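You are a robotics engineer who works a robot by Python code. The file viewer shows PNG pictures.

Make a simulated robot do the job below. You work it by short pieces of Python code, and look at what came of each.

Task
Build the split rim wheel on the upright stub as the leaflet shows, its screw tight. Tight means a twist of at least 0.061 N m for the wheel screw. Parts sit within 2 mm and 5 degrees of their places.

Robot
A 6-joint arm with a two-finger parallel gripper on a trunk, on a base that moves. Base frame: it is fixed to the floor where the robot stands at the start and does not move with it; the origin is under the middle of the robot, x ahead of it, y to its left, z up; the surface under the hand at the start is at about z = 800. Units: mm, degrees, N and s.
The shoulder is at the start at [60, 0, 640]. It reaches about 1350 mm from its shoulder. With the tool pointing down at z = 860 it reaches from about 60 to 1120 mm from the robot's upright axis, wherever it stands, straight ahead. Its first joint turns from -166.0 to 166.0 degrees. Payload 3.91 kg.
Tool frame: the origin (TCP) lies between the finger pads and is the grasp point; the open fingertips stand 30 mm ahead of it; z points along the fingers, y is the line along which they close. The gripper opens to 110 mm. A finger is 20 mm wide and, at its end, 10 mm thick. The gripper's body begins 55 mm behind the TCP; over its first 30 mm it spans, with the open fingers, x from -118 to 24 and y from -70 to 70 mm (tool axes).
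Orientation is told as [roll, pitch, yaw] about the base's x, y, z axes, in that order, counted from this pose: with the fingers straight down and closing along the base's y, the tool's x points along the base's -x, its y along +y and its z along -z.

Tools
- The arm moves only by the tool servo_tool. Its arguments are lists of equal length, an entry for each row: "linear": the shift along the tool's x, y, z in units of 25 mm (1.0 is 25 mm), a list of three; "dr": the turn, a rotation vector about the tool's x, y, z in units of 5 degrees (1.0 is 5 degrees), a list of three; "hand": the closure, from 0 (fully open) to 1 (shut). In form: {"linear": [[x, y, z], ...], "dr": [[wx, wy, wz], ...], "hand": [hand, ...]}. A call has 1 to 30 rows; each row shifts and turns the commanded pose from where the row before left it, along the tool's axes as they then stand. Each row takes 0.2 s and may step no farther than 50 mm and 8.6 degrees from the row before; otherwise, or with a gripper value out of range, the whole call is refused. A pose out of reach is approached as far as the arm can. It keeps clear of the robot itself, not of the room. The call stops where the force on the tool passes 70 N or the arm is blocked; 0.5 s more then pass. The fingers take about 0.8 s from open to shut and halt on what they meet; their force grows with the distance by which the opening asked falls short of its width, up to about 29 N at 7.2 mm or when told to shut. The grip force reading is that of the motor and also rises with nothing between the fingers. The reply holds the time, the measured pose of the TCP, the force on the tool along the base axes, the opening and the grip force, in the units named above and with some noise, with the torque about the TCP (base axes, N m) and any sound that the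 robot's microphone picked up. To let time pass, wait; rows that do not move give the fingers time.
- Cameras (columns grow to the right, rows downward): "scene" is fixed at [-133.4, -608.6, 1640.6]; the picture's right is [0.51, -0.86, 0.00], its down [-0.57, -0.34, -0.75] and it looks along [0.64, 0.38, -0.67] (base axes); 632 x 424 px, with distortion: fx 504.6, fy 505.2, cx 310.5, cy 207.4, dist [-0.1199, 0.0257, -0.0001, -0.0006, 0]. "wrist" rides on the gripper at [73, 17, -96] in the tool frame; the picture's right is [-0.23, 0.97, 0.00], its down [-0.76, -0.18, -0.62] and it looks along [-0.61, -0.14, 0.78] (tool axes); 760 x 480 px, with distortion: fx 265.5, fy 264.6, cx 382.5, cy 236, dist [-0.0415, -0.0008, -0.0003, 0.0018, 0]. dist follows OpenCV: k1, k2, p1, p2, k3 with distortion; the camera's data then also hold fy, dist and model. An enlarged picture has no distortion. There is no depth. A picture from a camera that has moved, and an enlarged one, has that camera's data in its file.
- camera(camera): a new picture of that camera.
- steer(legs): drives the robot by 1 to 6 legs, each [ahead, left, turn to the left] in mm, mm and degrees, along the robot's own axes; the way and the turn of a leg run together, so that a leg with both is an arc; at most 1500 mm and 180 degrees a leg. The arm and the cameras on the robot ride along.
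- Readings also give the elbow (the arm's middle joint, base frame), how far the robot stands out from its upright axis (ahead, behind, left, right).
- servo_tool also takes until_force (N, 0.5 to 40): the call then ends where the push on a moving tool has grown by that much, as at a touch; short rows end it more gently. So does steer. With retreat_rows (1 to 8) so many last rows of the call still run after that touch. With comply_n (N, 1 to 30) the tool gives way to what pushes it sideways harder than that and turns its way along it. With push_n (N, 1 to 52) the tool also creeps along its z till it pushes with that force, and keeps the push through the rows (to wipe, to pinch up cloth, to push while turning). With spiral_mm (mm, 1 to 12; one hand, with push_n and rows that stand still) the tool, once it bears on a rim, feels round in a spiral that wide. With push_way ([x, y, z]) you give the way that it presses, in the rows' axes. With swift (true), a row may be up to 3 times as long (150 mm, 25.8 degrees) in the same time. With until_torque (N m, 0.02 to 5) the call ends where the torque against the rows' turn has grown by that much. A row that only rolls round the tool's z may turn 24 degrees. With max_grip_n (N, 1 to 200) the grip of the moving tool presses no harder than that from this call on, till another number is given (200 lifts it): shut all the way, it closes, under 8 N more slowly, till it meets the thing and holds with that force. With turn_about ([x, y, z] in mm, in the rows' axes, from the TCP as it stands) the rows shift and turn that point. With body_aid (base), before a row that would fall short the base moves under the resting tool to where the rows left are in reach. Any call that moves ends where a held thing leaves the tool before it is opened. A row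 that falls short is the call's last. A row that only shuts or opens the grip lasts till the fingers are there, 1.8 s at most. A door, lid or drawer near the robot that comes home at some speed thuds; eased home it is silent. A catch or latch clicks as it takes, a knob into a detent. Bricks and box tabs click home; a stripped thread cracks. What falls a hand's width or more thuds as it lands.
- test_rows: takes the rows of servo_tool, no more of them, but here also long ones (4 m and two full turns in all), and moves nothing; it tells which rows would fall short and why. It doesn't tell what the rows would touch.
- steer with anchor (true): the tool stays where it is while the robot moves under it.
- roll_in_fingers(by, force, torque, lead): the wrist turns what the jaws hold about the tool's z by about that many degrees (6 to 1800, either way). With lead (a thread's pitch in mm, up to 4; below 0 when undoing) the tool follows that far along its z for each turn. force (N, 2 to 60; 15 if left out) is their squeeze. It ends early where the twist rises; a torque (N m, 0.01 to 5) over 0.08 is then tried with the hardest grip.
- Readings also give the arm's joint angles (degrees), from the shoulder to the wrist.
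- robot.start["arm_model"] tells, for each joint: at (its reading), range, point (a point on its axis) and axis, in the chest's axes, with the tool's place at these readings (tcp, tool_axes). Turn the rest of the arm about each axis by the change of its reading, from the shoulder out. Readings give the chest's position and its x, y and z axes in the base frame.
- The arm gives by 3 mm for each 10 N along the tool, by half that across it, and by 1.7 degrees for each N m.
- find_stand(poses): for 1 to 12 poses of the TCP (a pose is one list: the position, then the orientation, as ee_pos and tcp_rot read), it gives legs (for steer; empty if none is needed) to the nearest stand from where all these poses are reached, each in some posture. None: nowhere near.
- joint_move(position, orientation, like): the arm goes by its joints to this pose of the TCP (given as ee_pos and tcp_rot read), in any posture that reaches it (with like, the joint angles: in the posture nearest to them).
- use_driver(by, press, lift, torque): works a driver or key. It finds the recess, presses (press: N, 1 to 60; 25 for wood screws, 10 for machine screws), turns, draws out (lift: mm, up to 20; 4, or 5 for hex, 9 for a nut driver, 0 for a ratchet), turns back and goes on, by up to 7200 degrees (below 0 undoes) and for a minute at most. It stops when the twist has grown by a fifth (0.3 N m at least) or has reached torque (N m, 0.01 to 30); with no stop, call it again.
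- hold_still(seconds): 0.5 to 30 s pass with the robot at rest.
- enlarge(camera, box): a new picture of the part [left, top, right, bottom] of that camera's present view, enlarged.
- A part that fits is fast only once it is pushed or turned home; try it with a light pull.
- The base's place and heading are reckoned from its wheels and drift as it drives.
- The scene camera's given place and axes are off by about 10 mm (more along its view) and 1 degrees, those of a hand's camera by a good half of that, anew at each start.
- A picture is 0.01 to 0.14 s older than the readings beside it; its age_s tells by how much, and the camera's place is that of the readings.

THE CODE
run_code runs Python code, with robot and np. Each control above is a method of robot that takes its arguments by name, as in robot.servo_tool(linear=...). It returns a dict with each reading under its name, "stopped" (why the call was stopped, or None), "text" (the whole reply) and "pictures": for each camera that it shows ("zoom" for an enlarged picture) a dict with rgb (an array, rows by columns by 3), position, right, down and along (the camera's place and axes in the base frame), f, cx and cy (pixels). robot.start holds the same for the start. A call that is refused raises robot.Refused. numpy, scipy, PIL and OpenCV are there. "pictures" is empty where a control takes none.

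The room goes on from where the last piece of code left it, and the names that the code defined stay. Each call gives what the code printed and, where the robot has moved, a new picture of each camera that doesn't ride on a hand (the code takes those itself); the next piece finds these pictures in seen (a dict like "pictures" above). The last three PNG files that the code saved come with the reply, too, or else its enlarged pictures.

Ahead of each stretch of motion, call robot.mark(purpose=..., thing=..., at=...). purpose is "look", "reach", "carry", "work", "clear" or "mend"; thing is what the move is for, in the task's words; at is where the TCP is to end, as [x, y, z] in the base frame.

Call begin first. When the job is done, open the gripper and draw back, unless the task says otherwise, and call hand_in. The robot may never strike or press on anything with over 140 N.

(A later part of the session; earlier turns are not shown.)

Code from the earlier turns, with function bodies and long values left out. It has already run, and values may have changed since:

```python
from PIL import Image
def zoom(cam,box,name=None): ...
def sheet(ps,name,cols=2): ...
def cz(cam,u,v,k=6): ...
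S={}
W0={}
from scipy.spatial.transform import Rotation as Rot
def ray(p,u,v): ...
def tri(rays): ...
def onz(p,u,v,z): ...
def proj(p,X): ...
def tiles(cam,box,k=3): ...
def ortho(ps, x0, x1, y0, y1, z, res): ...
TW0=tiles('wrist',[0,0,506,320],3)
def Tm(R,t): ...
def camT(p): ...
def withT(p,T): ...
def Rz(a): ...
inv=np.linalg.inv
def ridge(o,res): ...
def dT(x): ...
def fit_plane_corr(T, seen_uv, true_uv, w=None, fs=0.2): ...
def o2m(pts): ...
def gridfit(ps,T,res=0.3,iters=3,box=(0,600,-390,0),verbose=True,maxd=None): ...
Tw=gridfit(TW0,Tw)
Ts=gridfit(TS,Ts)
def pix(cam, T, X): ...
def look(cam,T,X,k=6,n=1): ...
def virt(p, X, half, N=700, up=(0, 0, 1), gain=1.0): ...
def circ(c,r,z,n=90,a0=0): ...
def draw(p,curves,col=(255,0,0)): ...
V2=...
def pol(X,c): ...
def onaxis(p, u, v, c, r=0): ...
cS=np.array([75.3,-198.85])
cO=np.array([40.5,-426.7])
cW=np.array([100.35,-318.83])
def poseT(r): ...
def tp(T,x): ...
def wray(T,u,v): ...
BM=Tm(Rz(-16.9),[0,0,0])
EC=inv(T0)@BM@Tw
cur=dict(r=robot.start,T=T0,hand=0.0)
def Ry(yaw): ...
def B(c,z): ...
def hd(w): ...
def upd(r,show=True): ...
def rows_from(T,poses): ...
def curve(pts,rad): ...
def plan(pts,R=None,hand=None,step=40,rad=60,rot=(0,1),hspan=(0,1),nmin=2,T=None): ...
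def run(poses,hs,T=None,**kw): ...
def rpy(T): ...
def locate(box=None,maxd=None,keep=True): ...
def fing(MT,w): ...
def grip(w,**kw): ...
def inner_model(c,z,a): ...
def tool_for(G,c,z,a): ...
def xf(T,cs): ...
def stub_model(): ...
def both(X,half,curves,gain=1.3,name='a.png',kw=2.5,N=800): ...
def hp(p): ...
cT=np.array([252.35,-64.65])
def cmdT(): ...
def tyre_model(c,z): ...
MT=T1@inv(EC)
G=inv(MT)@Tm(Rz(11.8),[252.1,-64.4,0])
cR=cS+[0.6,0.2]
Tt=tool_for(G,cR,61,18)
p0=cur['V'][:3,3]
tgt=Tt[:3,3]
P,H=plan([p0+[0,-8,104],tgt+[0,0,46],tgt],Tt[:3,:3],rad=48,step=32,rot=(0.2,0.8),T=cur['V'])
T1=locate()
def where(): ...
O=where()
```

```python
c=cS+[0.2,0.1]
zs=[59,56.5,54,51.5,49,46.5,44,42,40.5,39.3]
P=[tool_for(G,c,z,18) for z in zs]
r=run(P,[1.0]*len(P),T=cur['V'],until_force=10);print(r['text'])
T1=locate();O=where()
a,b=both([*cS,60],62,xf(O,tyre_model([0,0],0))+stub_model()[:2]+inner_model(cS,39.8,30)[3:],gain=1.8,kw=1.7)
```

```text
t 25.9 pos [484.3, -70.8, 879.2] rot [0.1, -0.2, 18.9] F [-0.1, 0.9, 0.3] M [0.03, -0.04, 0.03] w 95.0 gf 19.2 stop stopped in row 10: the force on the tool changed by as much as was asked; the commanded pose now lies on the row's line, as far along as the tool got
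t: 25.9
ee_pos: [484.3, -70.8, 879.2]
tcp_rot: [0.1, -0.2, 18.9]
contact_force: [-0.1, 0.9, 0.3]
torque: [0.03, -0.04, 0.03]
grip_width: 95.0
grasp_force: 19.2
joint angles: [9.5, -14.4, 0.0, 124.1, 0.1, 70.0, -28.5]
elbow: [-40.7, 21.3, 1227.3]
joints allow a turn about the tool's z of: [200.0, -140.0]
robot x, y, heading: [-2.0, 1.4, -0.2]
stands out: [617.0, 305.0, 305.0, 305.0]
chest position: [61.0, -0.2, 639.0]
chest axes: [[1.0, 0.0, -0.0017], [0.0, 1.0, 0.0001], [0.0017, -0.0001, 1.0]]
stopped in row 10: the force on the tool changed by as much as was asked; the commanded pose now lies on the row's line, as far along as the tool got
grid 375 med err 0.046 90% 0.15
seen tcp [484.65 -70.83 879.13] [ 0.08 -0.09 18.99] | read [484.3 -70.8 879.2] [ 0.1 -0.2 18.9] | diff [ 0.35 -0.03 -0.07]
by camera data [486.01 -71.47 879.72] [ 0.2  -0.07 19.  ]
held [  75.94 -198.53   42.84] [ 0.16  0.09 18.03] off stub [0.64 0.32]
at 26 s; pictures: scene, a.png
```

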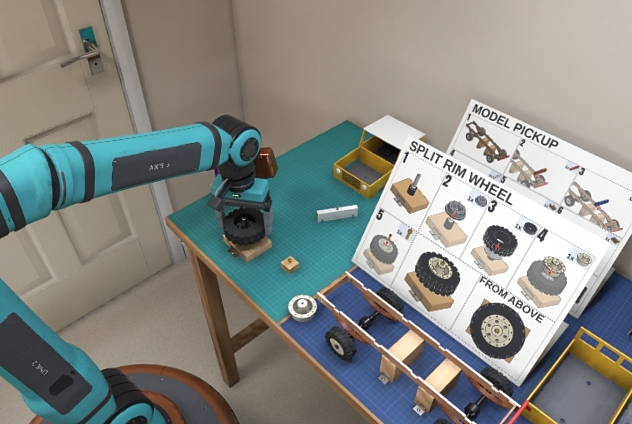

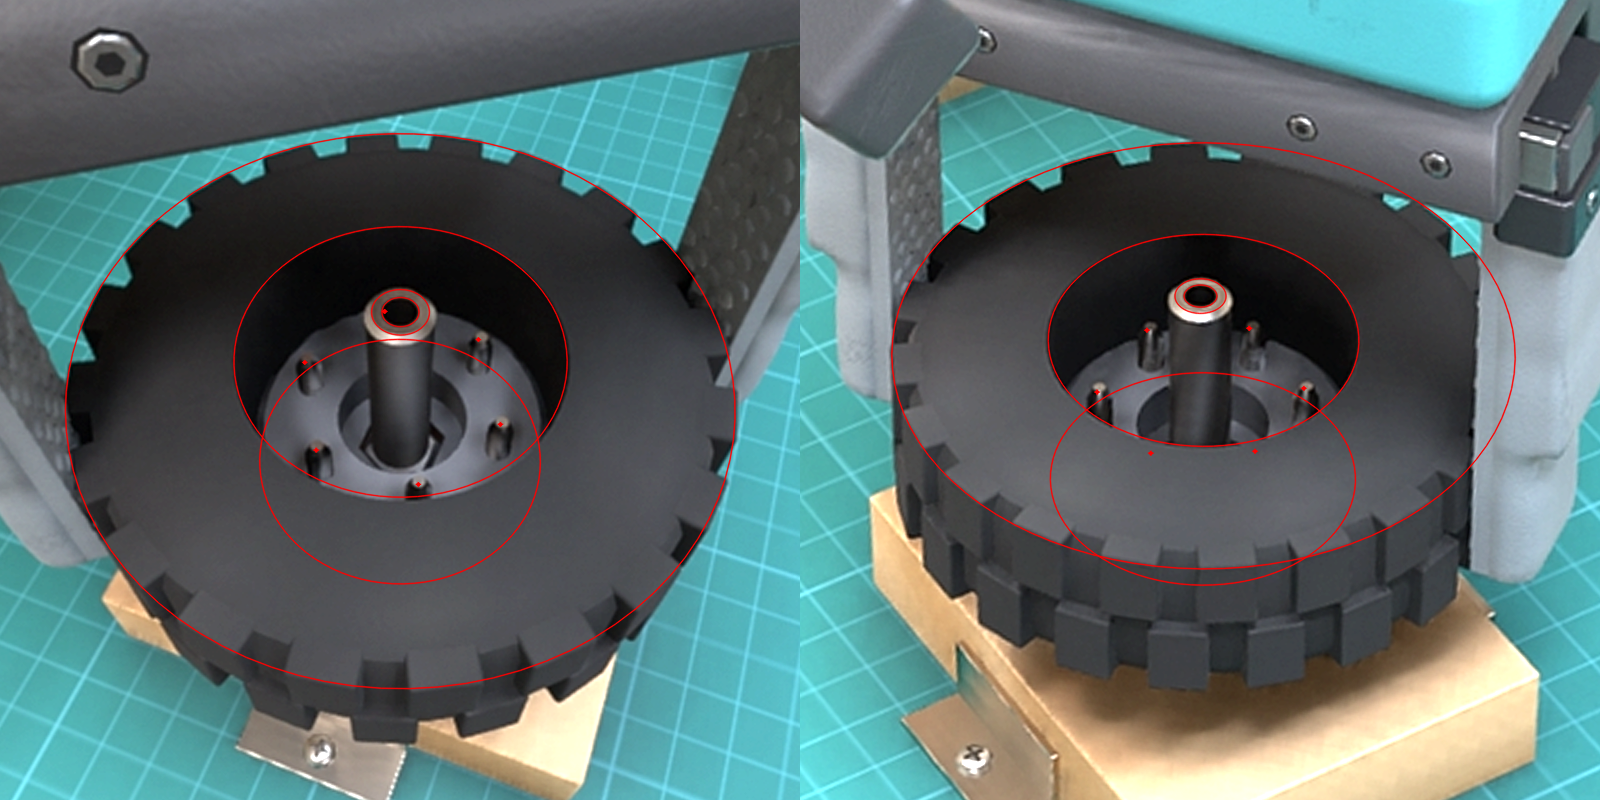

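```python
print('rail end',tri([ray(S['outer'],1055-632,530-421),ray(W0['outer'],951-760,645-479)]))
X=[90,-470,30]
a=look('scene',Ts,X,3.5);b=withT(TW0[0],Tw)
sheet([a,b],'a.png')
def outer_model(c,z,a):
    return [circ(c,28,z+20.7),circ(c,20.4,z+20.7),circ(c,9.5,z+31),circ(c,2.9,z+31),circ(c,23.3,z)]+[circ(x,2.4,z+3.8,20) for x in circ(c,16,0,6,a)[:6]]+[x[None] for x in circ(c,24.6,z+21.5,12,a)]
sheet([draw(v,outer_model(cO,0,43.2)) for v in V2[:2]],'b.png')
```

```text
rail end (array([ 404.42, -305.9 ,  867.49]), [np.float64(3.4), np.float64(3.4)])
at 26 s; pictures: a.png, b.png
```

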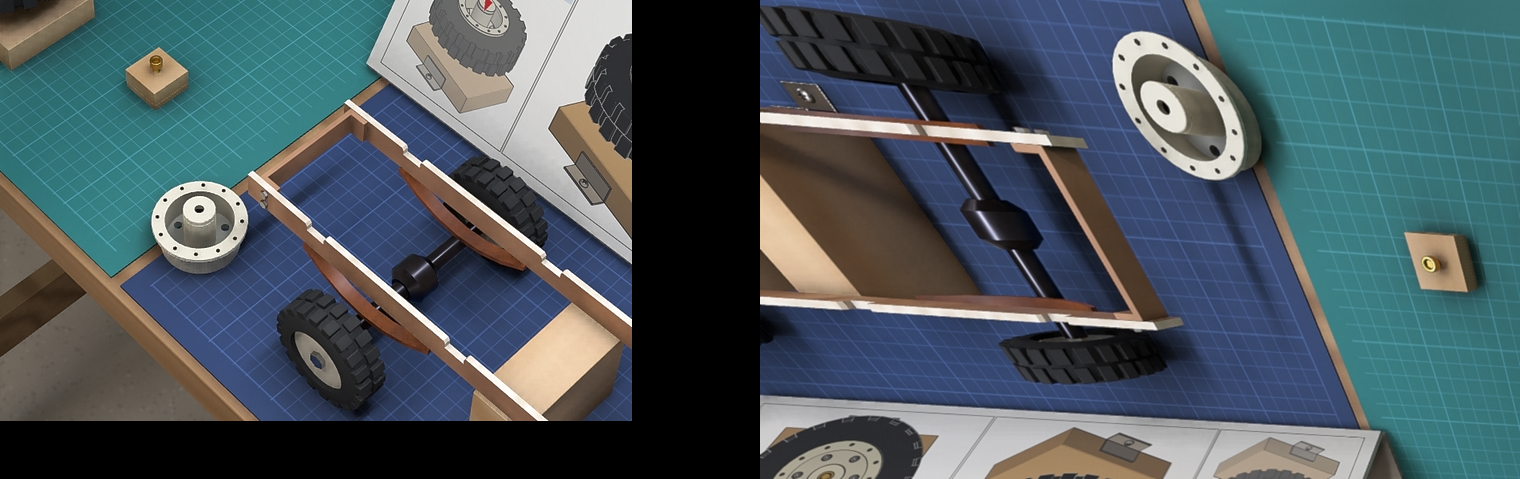

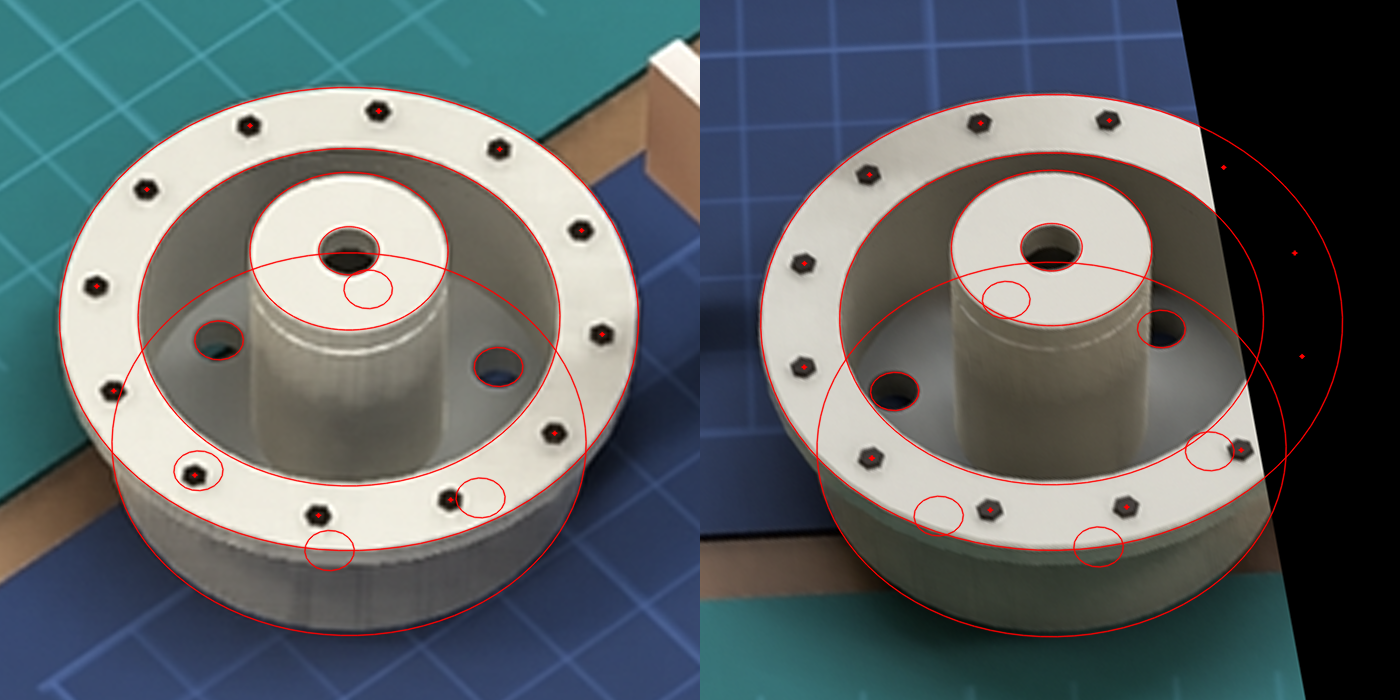

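```python
So=withT(S['outer'],Ts);Wo=withT(W0['outer'],Tw)
print('rail end',tri([ray(So,1055-632,530-421),ray(Wo,951-760,645-479)]))
print('rail end top',tri([ray(So,1055-632,530-421),ray(Wo,878-760,640-479)]))
print('rail end2',tri([ray(a,251,173),ray(b,1055-760,141)]))
print('far rail end',tri([ray(a,347,101),ray(b,1155-760,325)]))
print('notch',tri([ray(a,309,221),ray(b,915-760,128)]))
print('bolt',tri([ray(So,1081-632,578-421),ray(Wo,820-760,617-479)]),tri([ray(So,1082-632,594-421),ray(Wo,860-760,621-479)]))
print('diff',tri([ray(a,415,273),ray(b,1002-760,224)]))
o,d=ray(a,318,360);print('wheel hub',o+d*(34-o[2])/d[2])
```

```text
rail end (array([  59.66, -446.4 ,   63.21]), [np.float64(2.5), np.float64(2.5)])
rail end top (array([  57.52, -452.07,   72.31]), [np.float64(0.1), np.float64(0.1)])
rail end2 (array([  57.94, -451.37,   70.93]), [np.float64(0.4), np.float64(0.4)])
far rail end (array([ 133.3 , -452.09,   72.52]), [np.float64(0.3), np.float64(0.3)])
notch (array([  55.87, -501.17,   79.12]), [np.float64(1.2), np.float64(1.2)])
bolt (array([  54.04, -466.35,   67.92]), [np.float64(0.3), np.float64(0.3)]) (array([  54.38, -465.98,   59.94]), [np.float64(0.0), np.float64(0.0)])
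diff (array([  95.94, -542.47,   33.94]), [np.float64(0.9), np.float64(0.9)])
wheel hub [  19.09 -545.01   34.  ]
at 26 s; pictures: none, as the robot has not moved
```

```python
Ta=cur['V'].copy()
robot.mark(purpose='clear',thing='tyre',at=(Ta[:3,3]+[0,0,45]).tolist())
r=grip(110)
tgt=B(cO,52.7+22)
robot.mark(purpose='reach',thing='outer rim half',at=B(cO,52.7).tolist())
P,H=plan([Ta[:3,3]+[0,0,72],tgt+[0,0,68],tgt],Ry(-33.7),hd(33),rad=42,step=34,rot=(0.12,0.85),hspan=(0.2,0.75),T=Ta)
print(np.array([np.r_[(inv(BM)@p)[:3,3],rpy(p)[2],110*(1-h)] for p,h in zip(P,H)]))
lin,dr=rows_from(Ta,P);tr=robot.test_rows(linear=lin,dr=dr,hand=H)['text'];print(tr)
if 'every row' in tr:
    r=run(P,H,T=Ta)
    T1=locate(box=(0,250,-390,-200))
    a,b=both([*cO,25],50,outer_model(cO,0,43.2)+fing(T1@inv(EC),r['grip_width']),gain=1.0,kw=2.2);print(tgt)
```

```text
t 26.5 pos [484.5, -70.8, 879.1] rot [0.1, -0.2, 18.9] F [-0.5, 0.0, 0.0] M [0.0, 0.03, 0.02] w 110.1 gf 0.0 stop None
[[  76.18 -198.42   83.55   18.99  110.  ]
 [  76.18 -198.42   97.31   18.99  110.  ]
 [  76.04 -199.31  120.2    18.87  110.  ]
 [  73.34 -216.64  145.48   12.04  107.73]
 [  68.46 -247.81  149.17    5.21   94.49]
 [  63.51 -279.52  148.02   -1.61   81.24]
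 [  58.55 -311.23  146.88   -8.44   68.  ]
 [  53.59 -342.94  145.73  -15.27   54.76]
 [  48.64 -374.65  144.58  -22.09   41.51]
 [  43.77 -405.8   139.88  -28.92   33.  ]
 [  40.76 -425.02  115.86  -33.7    33.  ]
 [  40.5  -426.7    93.05  -33.7    33.  ]
 [  40.5  -426.7    79.29  -33.7    33.  ]
 [  40.5  -426.7    74.7   -33.7    33.  ]]
every row is in reach
t 29.8 pos [383.7, -277.8, 874.2] rot [0.1, -0.6, -33.9] F [-0.5, 0.8, -0.4] M [0.01, 0.02, -0.03] w 32.9 gf 0.1 stop None
grid 297 med err 0.045 90% 0.137
seen tcp [ 383.51 -278.88  875.35] [  0.05  -0.41 -33.79] | read [ 383.7 -277.8  874.2] [  0.1  -0.6 -33.9] | diff [-0.19 -1.08  1.15]
by camera data [ 383.79 -278.87  875.79] [  0.26  -0.45 -33.78]
[ 384.15 -278.88  874.87]
at 30 s; pictures: scene, a.png
```

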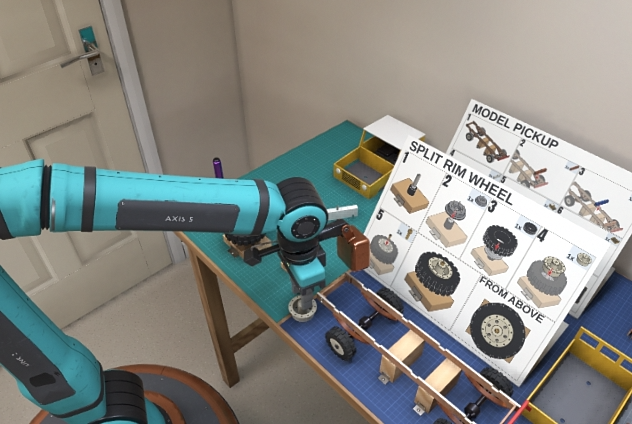

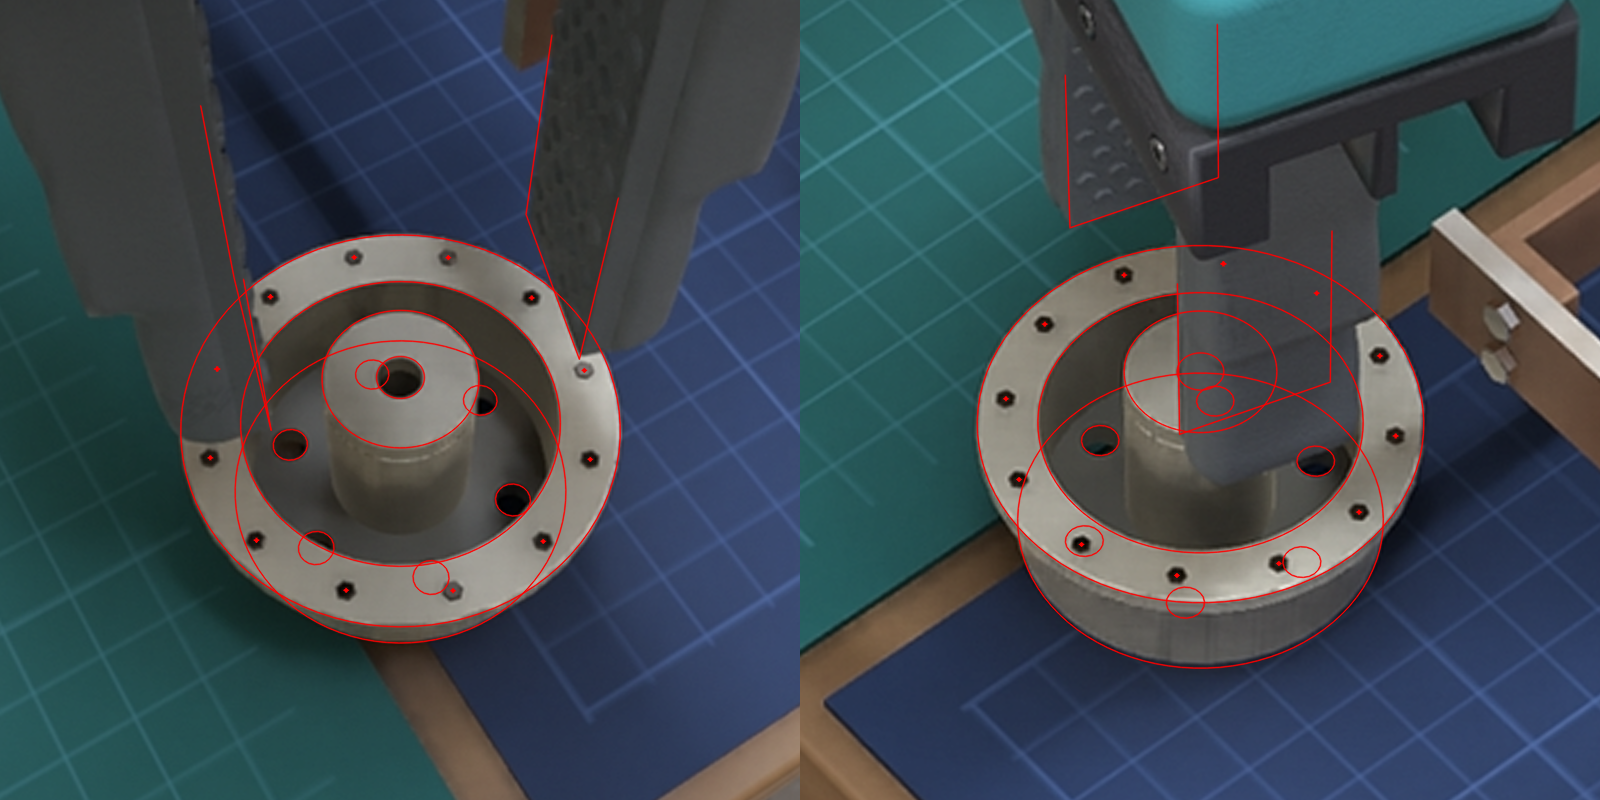

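```python
tgt=B(cO,52.8)
P,H=plan([tgt],Ry(-33.7),None,step=12,T=cur['V'])
r=run(P,H,T=cur['V'])
r=grip(0,max_grip_n=26)
T1=locate(box=(0,250,-390,-200))
a,b=both([*cO,20],42,outer_model(cO,0,43.2)+fing(T1@inv(EC),r['grip_width']),gain=1.0,kw=2.4);print(tgt)
```

```text
t 30.8 pos [384.3, -278.4, 852.2] rot [0.2, -0.1, -33.6] F [0.5, -0.1, -0.2] M [0.01, 0.01, 0.01] w 32.9 gf 0.0 stop None
t 31.7 pos [385.3, -279.5, 853.0] rot [0.0, 0.2, -33.3] F [0.1, 0.5, 0.3] M [-0.02, 0.01, 0.01] w 18.1 gf 23.4 stop None
grid 274 med err 0.045 90% 0.14
seen tcp [ 384.46 -279.12  853.42] [ -0.05   0.28 -33.45] | read [ 385.3 -279.5  853. ] [  0.    0.2 -33.3] | diff [-0.84  0.38  0.42]
by camera data [ 384.14 -279.7   853.53] [  0.15   0.24 -33.36]
[ 384.15 -278.88  852.97]
at 32 s; pictures: scene, a.png
```

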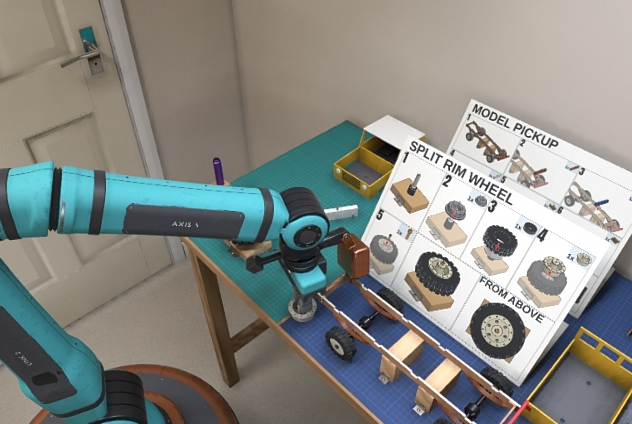

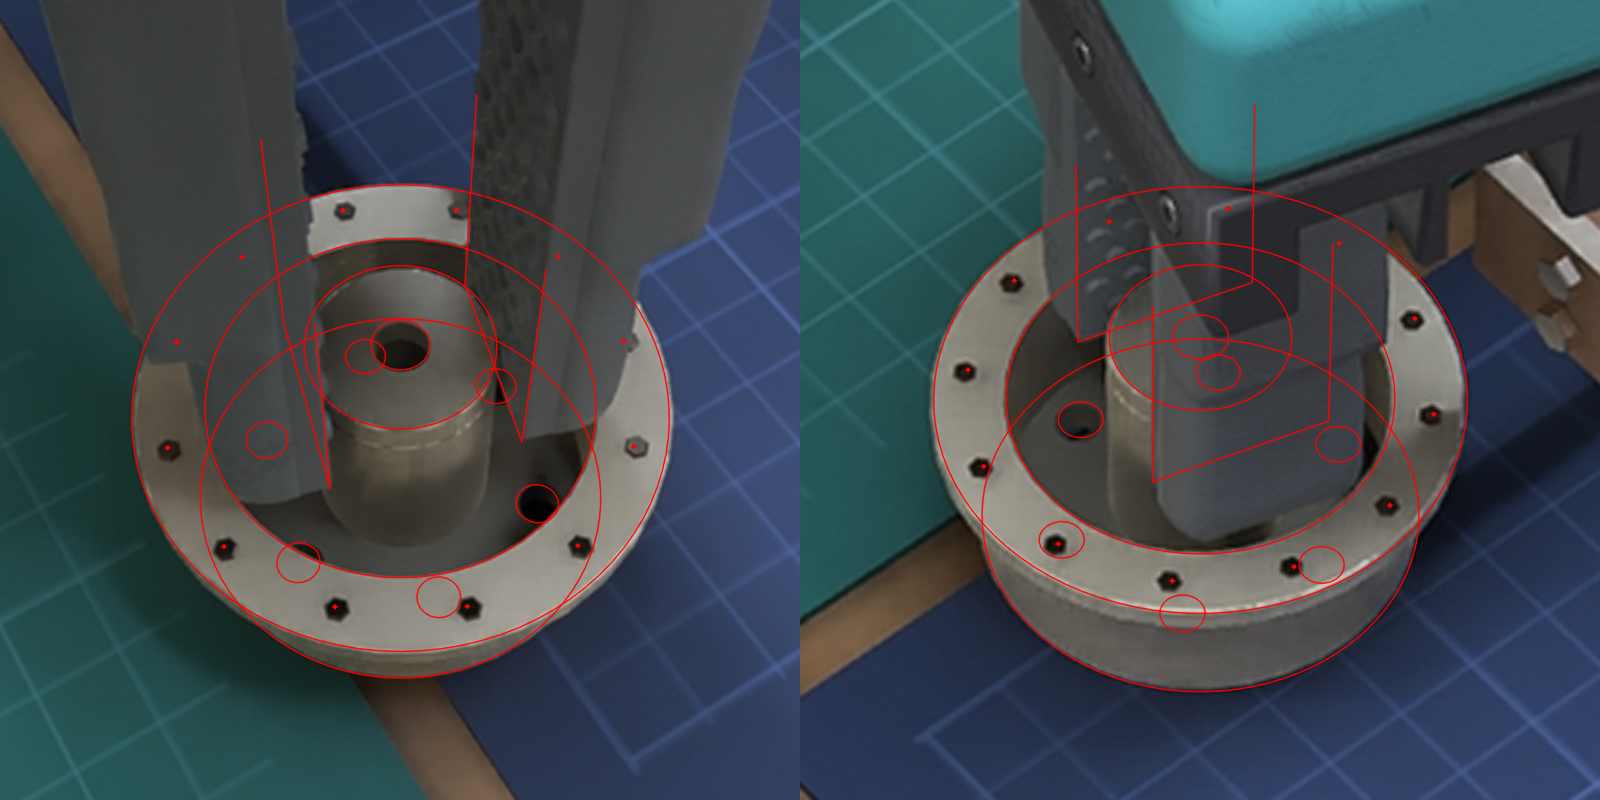

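```python
MT=T1@inv(EC)
G=inv(MT)@Tm(Rz(43.2),[40.2,-426.8,0]);print(G[:3,3])
Tt=tool_for(G,cS,89,30)
robot.mark(purpose='carry',thing='outer rim half into the tyre, onto the pins',at=tool_for(G,cS,54,30)[:3,3].tolist())
p0=cur['V'][:3,3];tgt=Tt[:3,3]
P,H=plan([p0+BM[:3,:3]@[-4,50,100],tgt+[0,0,22],tgt],Tt[:3,:3],rad=60,step=32,rot=(0.2,0.8),T=cur['V'])
print(len(P),tgt,rpy(Tt));print(np.array([(inv(BM)@p@G)[:3,3] for p in P]))
r=run(P,H,T=cur['V'])
T1=locate();O=where()
a,b=both([*cS,90],55,xf(O,outer_model([0,0],0,0))+tyre_model(cS+[0.5,0.3],42.5)[::2],gain=1.3,kw=2)
```

```text
[ 0.4  -0.11 53.26]
13 [484.24 -71.36 942.42] [ -0.05   0.28 -46.65]
[[  40.04 -424.74    4.12]
 [  39.54 -418.56   16.48]
 [  38.72 -408.26   37.09]
 [  38.06 -393.55   63.14]
 [  39.48 -372.85   84.6 ]
 [  43.37 -346.62   98.31]
 [  49.16 -317.77  103.65]
 [  55.59 -288.53  105.45]
 [  62.02 -259.29  107.26]
 [  68.45 -230.04  107.62]
 [  73.28 -208.06  103.19]
 [  75.24 -199.11   93.59]
 [  75.3  -198.85   89.  ]]
t 34.7 pos [483.5, -70.3, 942.5] rot [0.2, 0.3, -46.6] F [1.4, 0.4, -0.4] M [-0.05, 0.06, -0.01] w 18.1 gf 22.8 stop None
grid 707 med err 0.046 90% 0.148
seen tcp [483.98 -70.48 943.28] [  0.24   0.35 -46.6 ] | read [483.5 -70.3 942.5] [  0.2   0.3 -46.6] | diff [ 0.48 -0.18  0.78]
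by camera data [483.21 -70.58 942.84] [  0.34   0.27 -46.57]
held [  74.87 -197.82   89.86] [ 0.21 -0.21 30.05] off stub [-0.43  1.03]
at 35 s; pictures: scene, a.png
```

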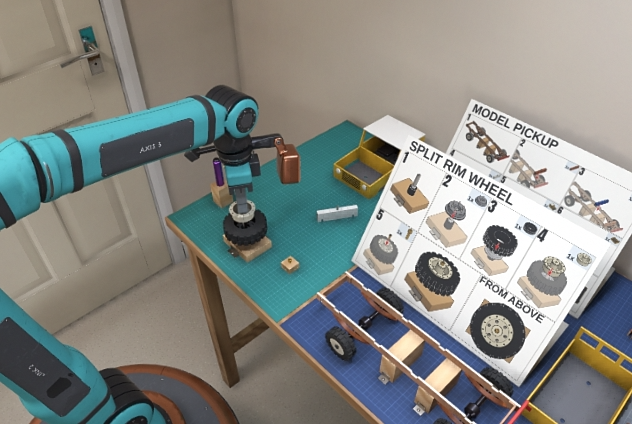

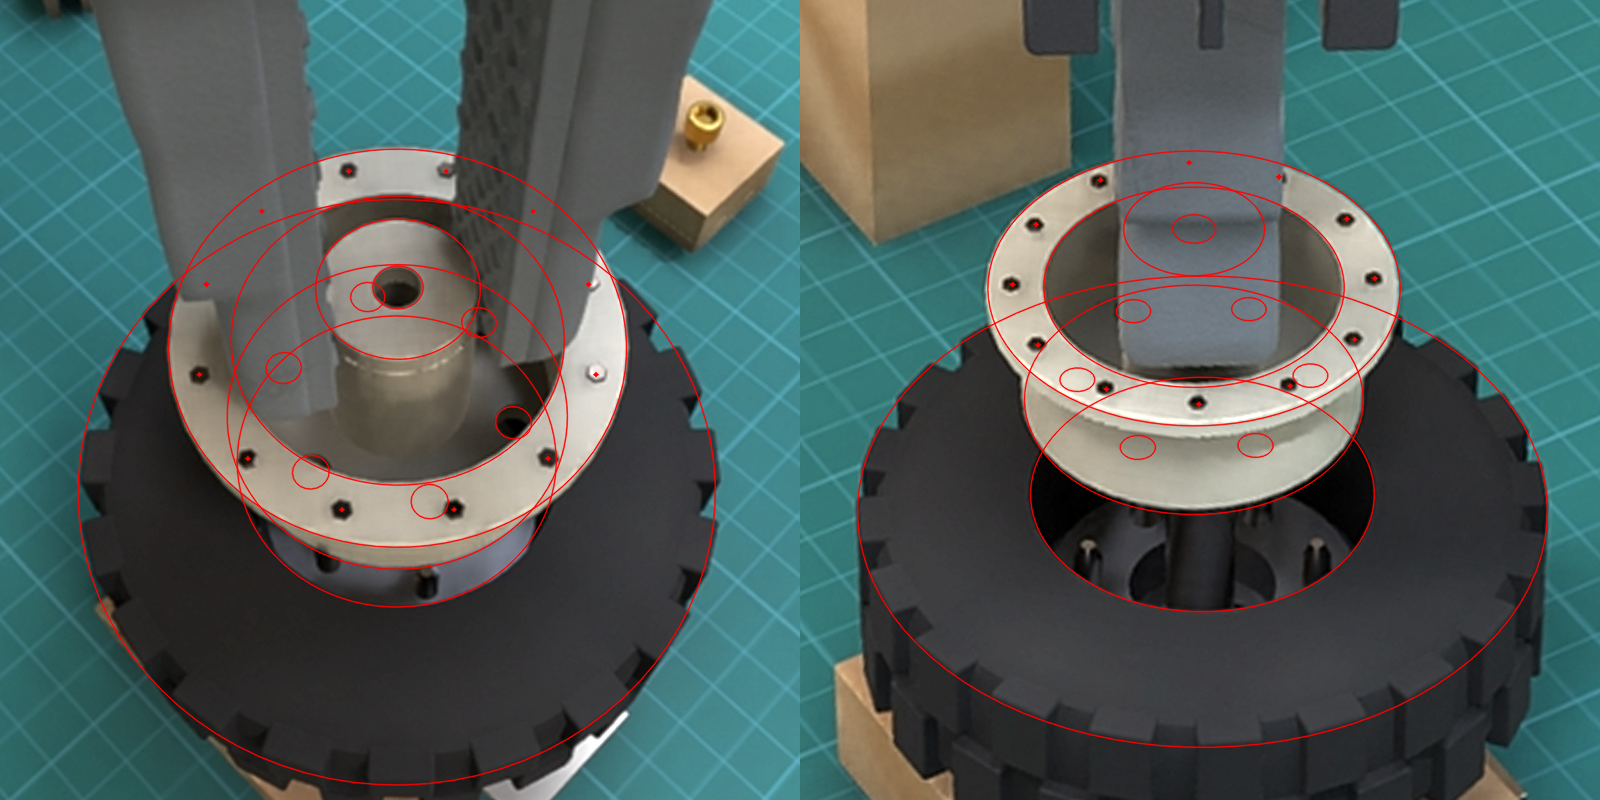

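```python
print([pol(onz(b,u-800,v,62.4),cS) for u,v in [(1087,544),(1318,542)]],pol(onz(a,427,572,62.4),cS))
c=cS+[0.15,0.05]
zs=[87.5,85,82.5,80,77,74.5,72,69.5,67,64.5,62,59.5,57,55,53.5,52,51]
P=[tool_for(G,c,z,30) for z in zs]
r=run(P,[1.0]*len(P),T=cur['V'],until_force=8)
T1=locate();O=where()
a,b=both([*cS,75],42,xf(O,outer_model([0,0],0,0)),gain=1.3,kw=2.3)
```

```text
[(15.81, 147.0), (16.53, -28.7)] (15.77, 149.9)
t 38.5 pos [483.9, -71.2, 908.6] rot [-0.3, -0.2, -46.5] F [0.5, 0.9, 0.9] M [-0.03, -0.07, 0.02] w 18.1 gf 22.7 stop stopped in row 17: the force on the tool changed by as much as was asked; the commanded pose now lies on the row's line, as far along as the tool got
grid 557 med err 0.045 90% 0.146
seen tcp [484.08 -72.04 908.24] [ -0.24  -0.05 -46.6 ] | read [483.9 -71.2 908.6] [ -0.3  -0.2 -46.5] | diff [ 0.18 -0.84 -0.36]
by camera data [484.12 -72.95 908.86] [ -0.09  -0.04 -46.59]
held [  75.52 -199.86   54.81] [-0.38 -0.   30.06] off stub [ 0.22 -1.01]
at 39 s; pictures: scene, a.png
```

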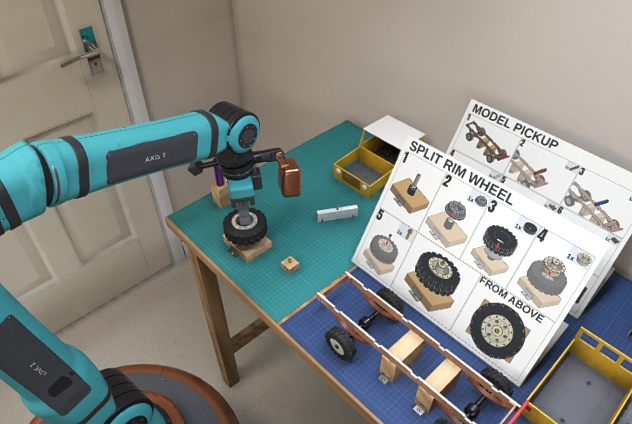

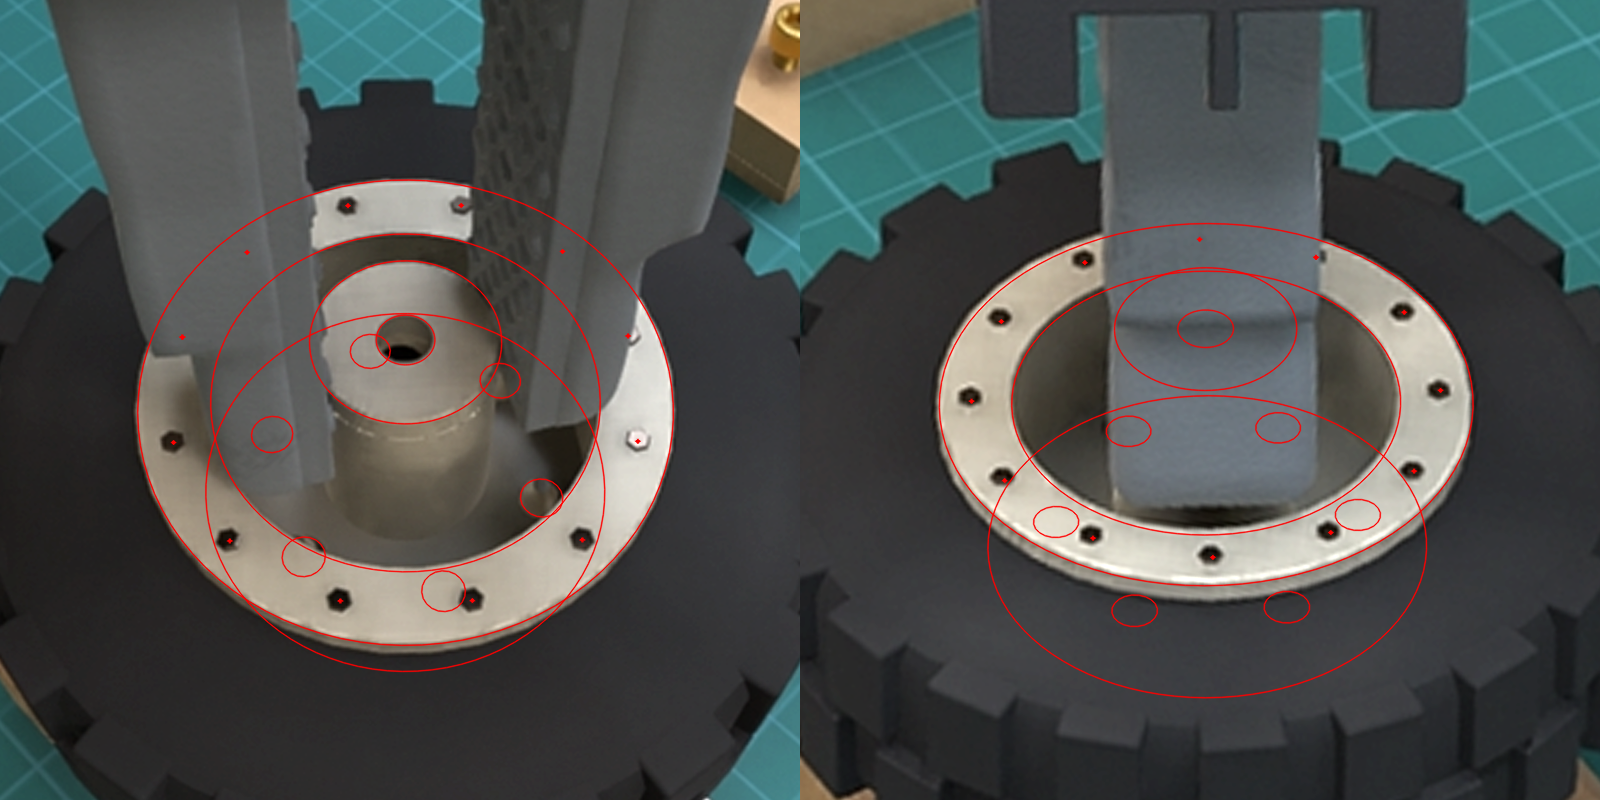

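```python
robot.mark(purpose='work',thing='outer rim half, pressed home',at=tool_for(G,cS,54.3,30)[:3,3].tolist())
P=[tool_for(G,cS,z,30) for z in (54.8,54.3,53,51.5,50.3)]
r=run(P,[1.0]*len(P),T=cur['V'],until_force=20);print(r['text'])
T1=locate();O=where();print('hub top',tp(O,[0,0,31])-[*cS,0])
a,b=both([*cS,75],42,xf(O,outer_model([0,0],0,0)),gain=1.3,kw=2.3)
v=virt(look('wrist',T1,[*cS,84],6,3),[*cS,84],8,N=700,gain=1.3)
Image.fromarray(draw(v,stub_model()[1:2])).save('b.png')
```

```text
t 39.8 pos [484.9, -69.7, 907.7] rot [-0.3, 0.3, -46.6] F [-1.3, 1.4, 10.9] M [0.09, 0.01, 0.03] w 18.1 gf 23.3 stop None
t: 39.8
ee_pos: [484.9, -69.7, 907.7]
tcp_rot: [-0.3, 0.3, -46.6]
contact_force: [-1.3, 1.4, 10.9]
torque: [0.09, 0.01, 0.03]
grip_width: 18.1
grasp_force: 23.3
joint angles: [9.5, -14.9, 0.0, 121.4, 0.1, 73.8, 37.1]
elbow: [-44.6, 20.7, 1224.0]
joints allow a turn about the tool's z of: [130.0, -210.0]
robot x, y, heading: [-2.0, 1.4, -0.2]
stands out: [590.0, 305.0, 305.0, 305.0]
chest position: [60.7, -0.2, 639.0]
chest axes: [[1.0, 0.0, -0.0012], [0.0, 1.0, 0.0], [0.0012, 0.0, 1.0]]
grid 553 med err 0.046 90% 0.145
seen tcp [484.36 -71.21 908.11] [ -0.06   0.35 -46.61] | read [484.9 -69.7 907.7] [ -0.3   0.3 -46.6] | diff [-0.54 -1.51  0.41]
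by camera data [484.74 -71.56 908.95] [  0.02   0.34 -46.58]
held [  75.3  -198.65   54.69] [ 0.06  0.05 30.04] off stub [-0.   0.2]
hub top [ 0.04  0.19 85.69]
at 40 s; pictures: scene, a.png, b.png
```

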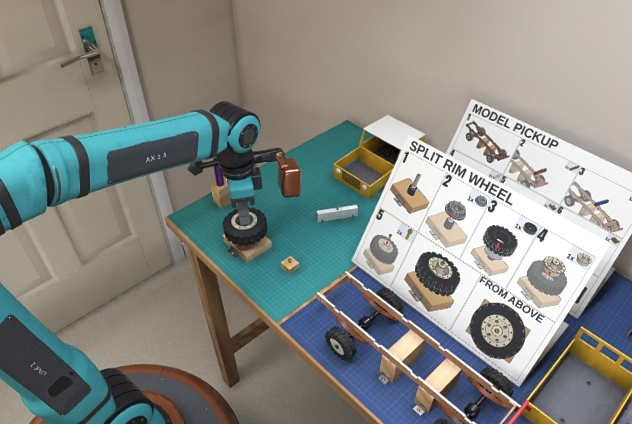

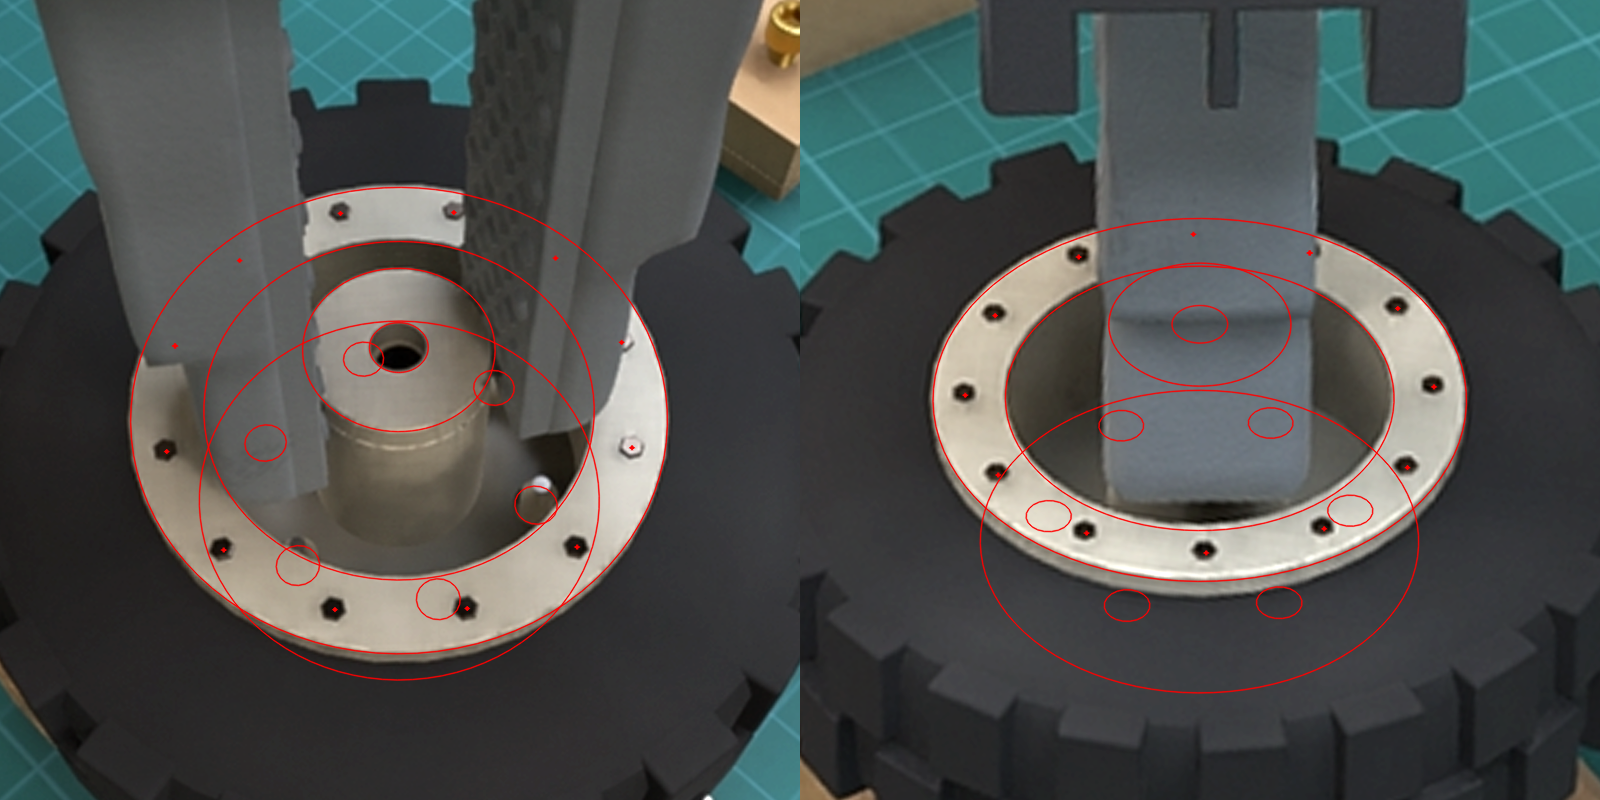

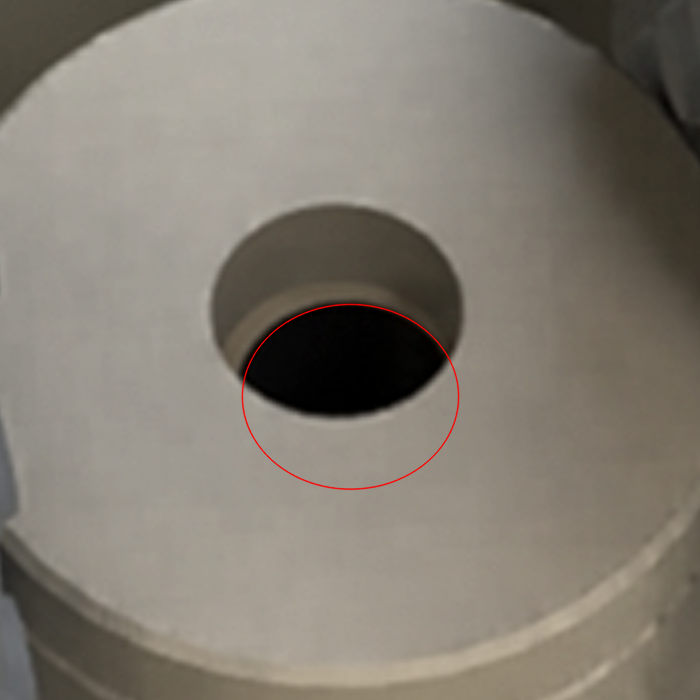

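```python
Tc=cmdT()
Ta=cur['V'].copy();Ta[:3,3]+=BM[:3,:3]@[0,-0.1,-0.4]
robot.mark(purpose='clear',thing='outer rim half',at=(Ta[:3,3]+[0,0,25]).tolist())
r=run([Ta,Ta],[1.0,hd(30)],T=Tc)
tgt=B(cW,50.8+17)
robot.mark(purpose='reach',thing='wheel screw',at=B(cW,50.8).tolist())
P,H=plan([Ta[:3,3]+[0,0,32],tgt+[0,0,60],tgt],Ry(13),hd(21),rad=36,step=26,rot=(0.08,0.9),hspan=(0.3,0.7),T=Ta)
print(np.array([np.r_[(inv(BM)@p)[:3,3],rpy(p)[2],110*(1-h)] for p,h in zip(P,H)]))
r=run(P,H,T=Ta)
T1=locate()
def screw_model(c,z,a=0,L=16): return [circ(c,4.25,z-0.3),circ(c,4.25,z-5),circ(c,2.5,z-5-L),circ(c,2.45,z-0.3,6,a)]
a,b=both([*cW,25],18,screw_model(cW,25.8)+fing(T1@inv(EC),r['grip_width']),gain=1.2,kw=5);print(tgt)
v=virt(look('scene',Ts,[*cS,70],6,3),[*cS,70],52,N=800,gain=1.1)
Image.fromarray(draw(v,outer_model(cS,54.7,30))).save('b.png')
```

```text
t 40.4 pos [483.8, -69.6, 906.8] rot [-0.2, 0.4, -46.6] F [-0.4, 0.3, 1.0] M [0.0, -0.03, -0.02] w 30.1 gf 0.0 stop None
[[  76.01 -198.96  110.13  -46.61   30.  ]
 [  76.02 -198.99  117.87  -46.61   30.  ]
 [  76.9  -203.32  129.68  -43.58   30.  ]
 [  80.16 -219.4   136.26  -36.71   30.  ]
 [  83.75 -237.08  135.81  -29.83   29.76]
 [  87.33 -254.71  134.08  -22.95   27.63]
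 [  90.91 -272.35  132.35  -16.08   25.5 ]
 [  94.48 -289.94  130.3    -9.2    23.37]
 [  97.77 -306.1   123.31   -2.32   21.24]
 [  99.83 -316.27  108.83    4.55   21.  ]
 [ 100.35 -318.83   91.04   11.43   21.  ]
 [ 100.35 -318.83   78.13   13.     21.  ]
 [ 100.35 -318.83   70.38   13.     21.  ]
 [ 100.35 -318.83   67.8    13.     21.  ]]
t 43.6 pos [472.3, -193.0, 868.1] rot [0.0, 0.2, 13.0] F [0.1, -0.1, -0.1] M [0.0, 0.01, 0.02] w 20.2 gf 0.1 stop None
grid 216 med err 0.059 90% 0.167
seen tcp [ 471.82 -192.84  867.85] [ 0.12  0.34 13.01] | read [ 472.3 -193.   868.1] [ 0.   0.2 13. ] | diff [-0.48  0.16 -0.25]
by camera data [ 473.61 -192.8   867.76] [ 0.11  0.3  12.98]
[ 472.77 -193.07  867.97]
at 44 s; pictures: scene, a.png, b.png
```

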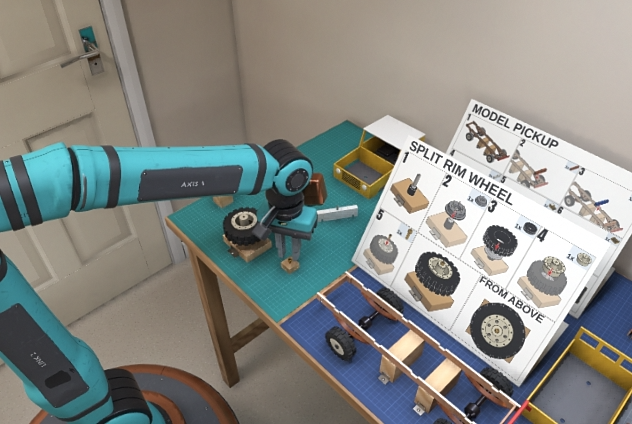

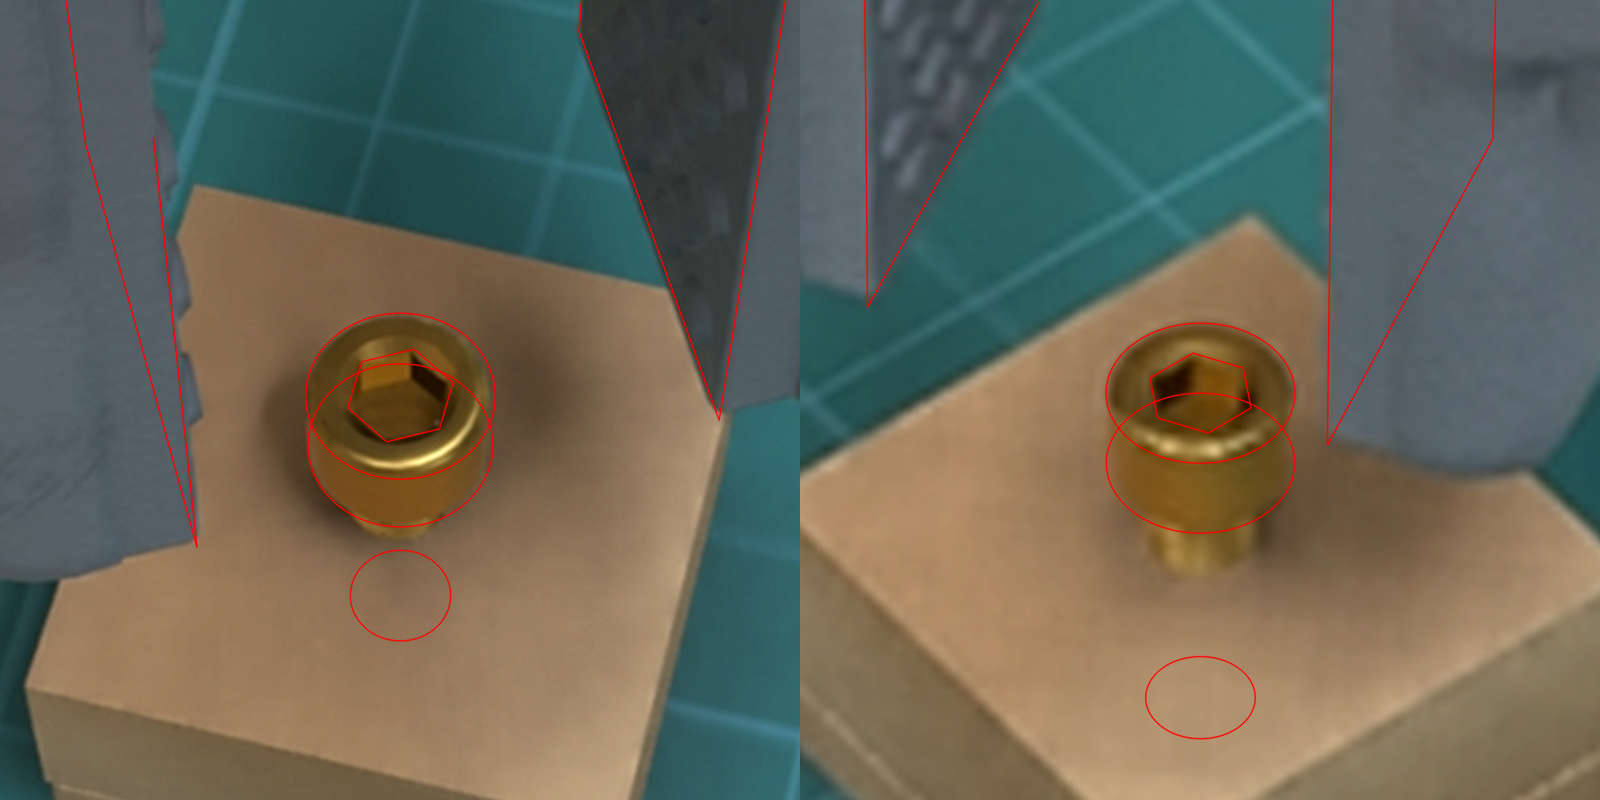

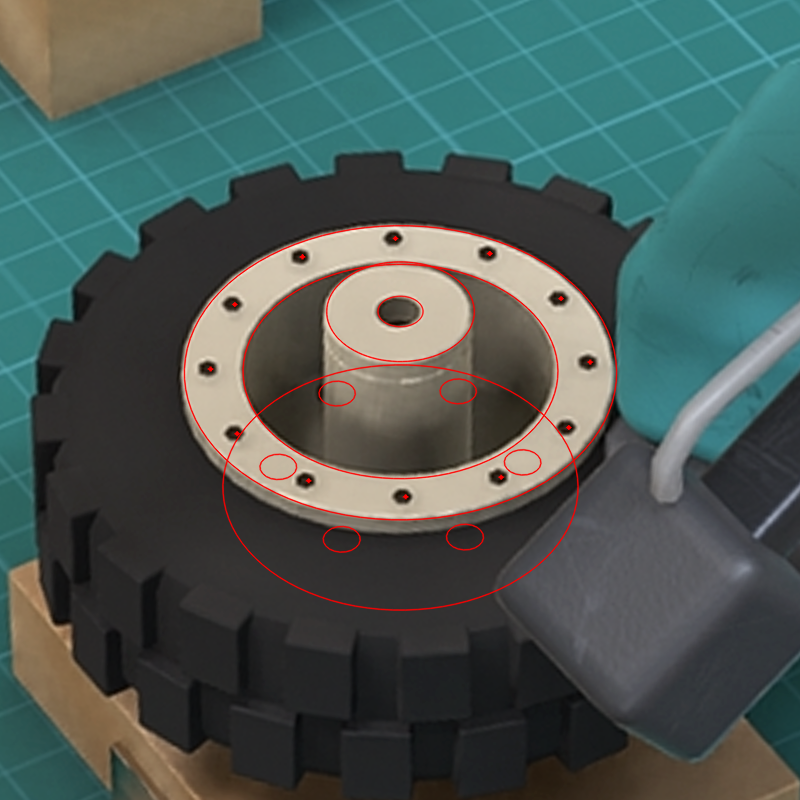

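```python
tgt=B(cW,50.2)
P,H=plan([tgt],Ry(13),None,step=10,T=cur['V'])
r=run(P,H,T=cur['V'])
T1=locate();e=cur['V'][:3,3]-tgt;print('err',e)
if np.abs(e).max()<1.1:
    r=grip(0,max_grip_n=20)
    T1=locate()
a,b=both([*cW,22],18,screw_model(cW,25.8)+fing(T1@inv(EC),r['grip_width']),gain=1.2,kw=5);print(tgt)
```

```text
t 44.6 pos [474.0, -193.3, 850.4] rot [-0.3, -0.4, 13.0] F [1.1, -0.6, -0.4] M [-0.01, 0.0, -0.02] w 20.2 gf 0.1 stop None
grid 199 med err 0.059 90% 0.168
seen tcp [ 473.69 -193.5   849.99] [-0.17 -0.24 12.97] | read [ 474.  -193.3  850.4] [-0.3 -0.4 13. ] | diff [-0.31 -0.2  -0.41]
by camera data [ 475.69 -194.15  849.75] [-0.13 -0.25 12.87]
err [ 0.92 -0.43 -0.38]
t 45.7 pos [473.7, -193.1, 850.5] rot [-0.3, -0.3, 13.0] F [-0.8, -2.0, 0.1] M [-0.06, 0.01, 0.01] w 7.4 gf 24.1 stop None
grid 209 med err 0.058 90% 0.162
seen tcp [ 473.32 -193.06  849.47] [-0.17 -0.15 12.98] | read [ 473.7 -193.1  850.5] [-0.3 -0.3 13. ] | diff [-0.38  0.04 -1.03]
by camera data [ 475.41 -194.    849.8 ] [-0.14 -0.13 12.87]
[ 472.77 -193.07  850.37]
at 46 s; pictures: scene, a.png
```

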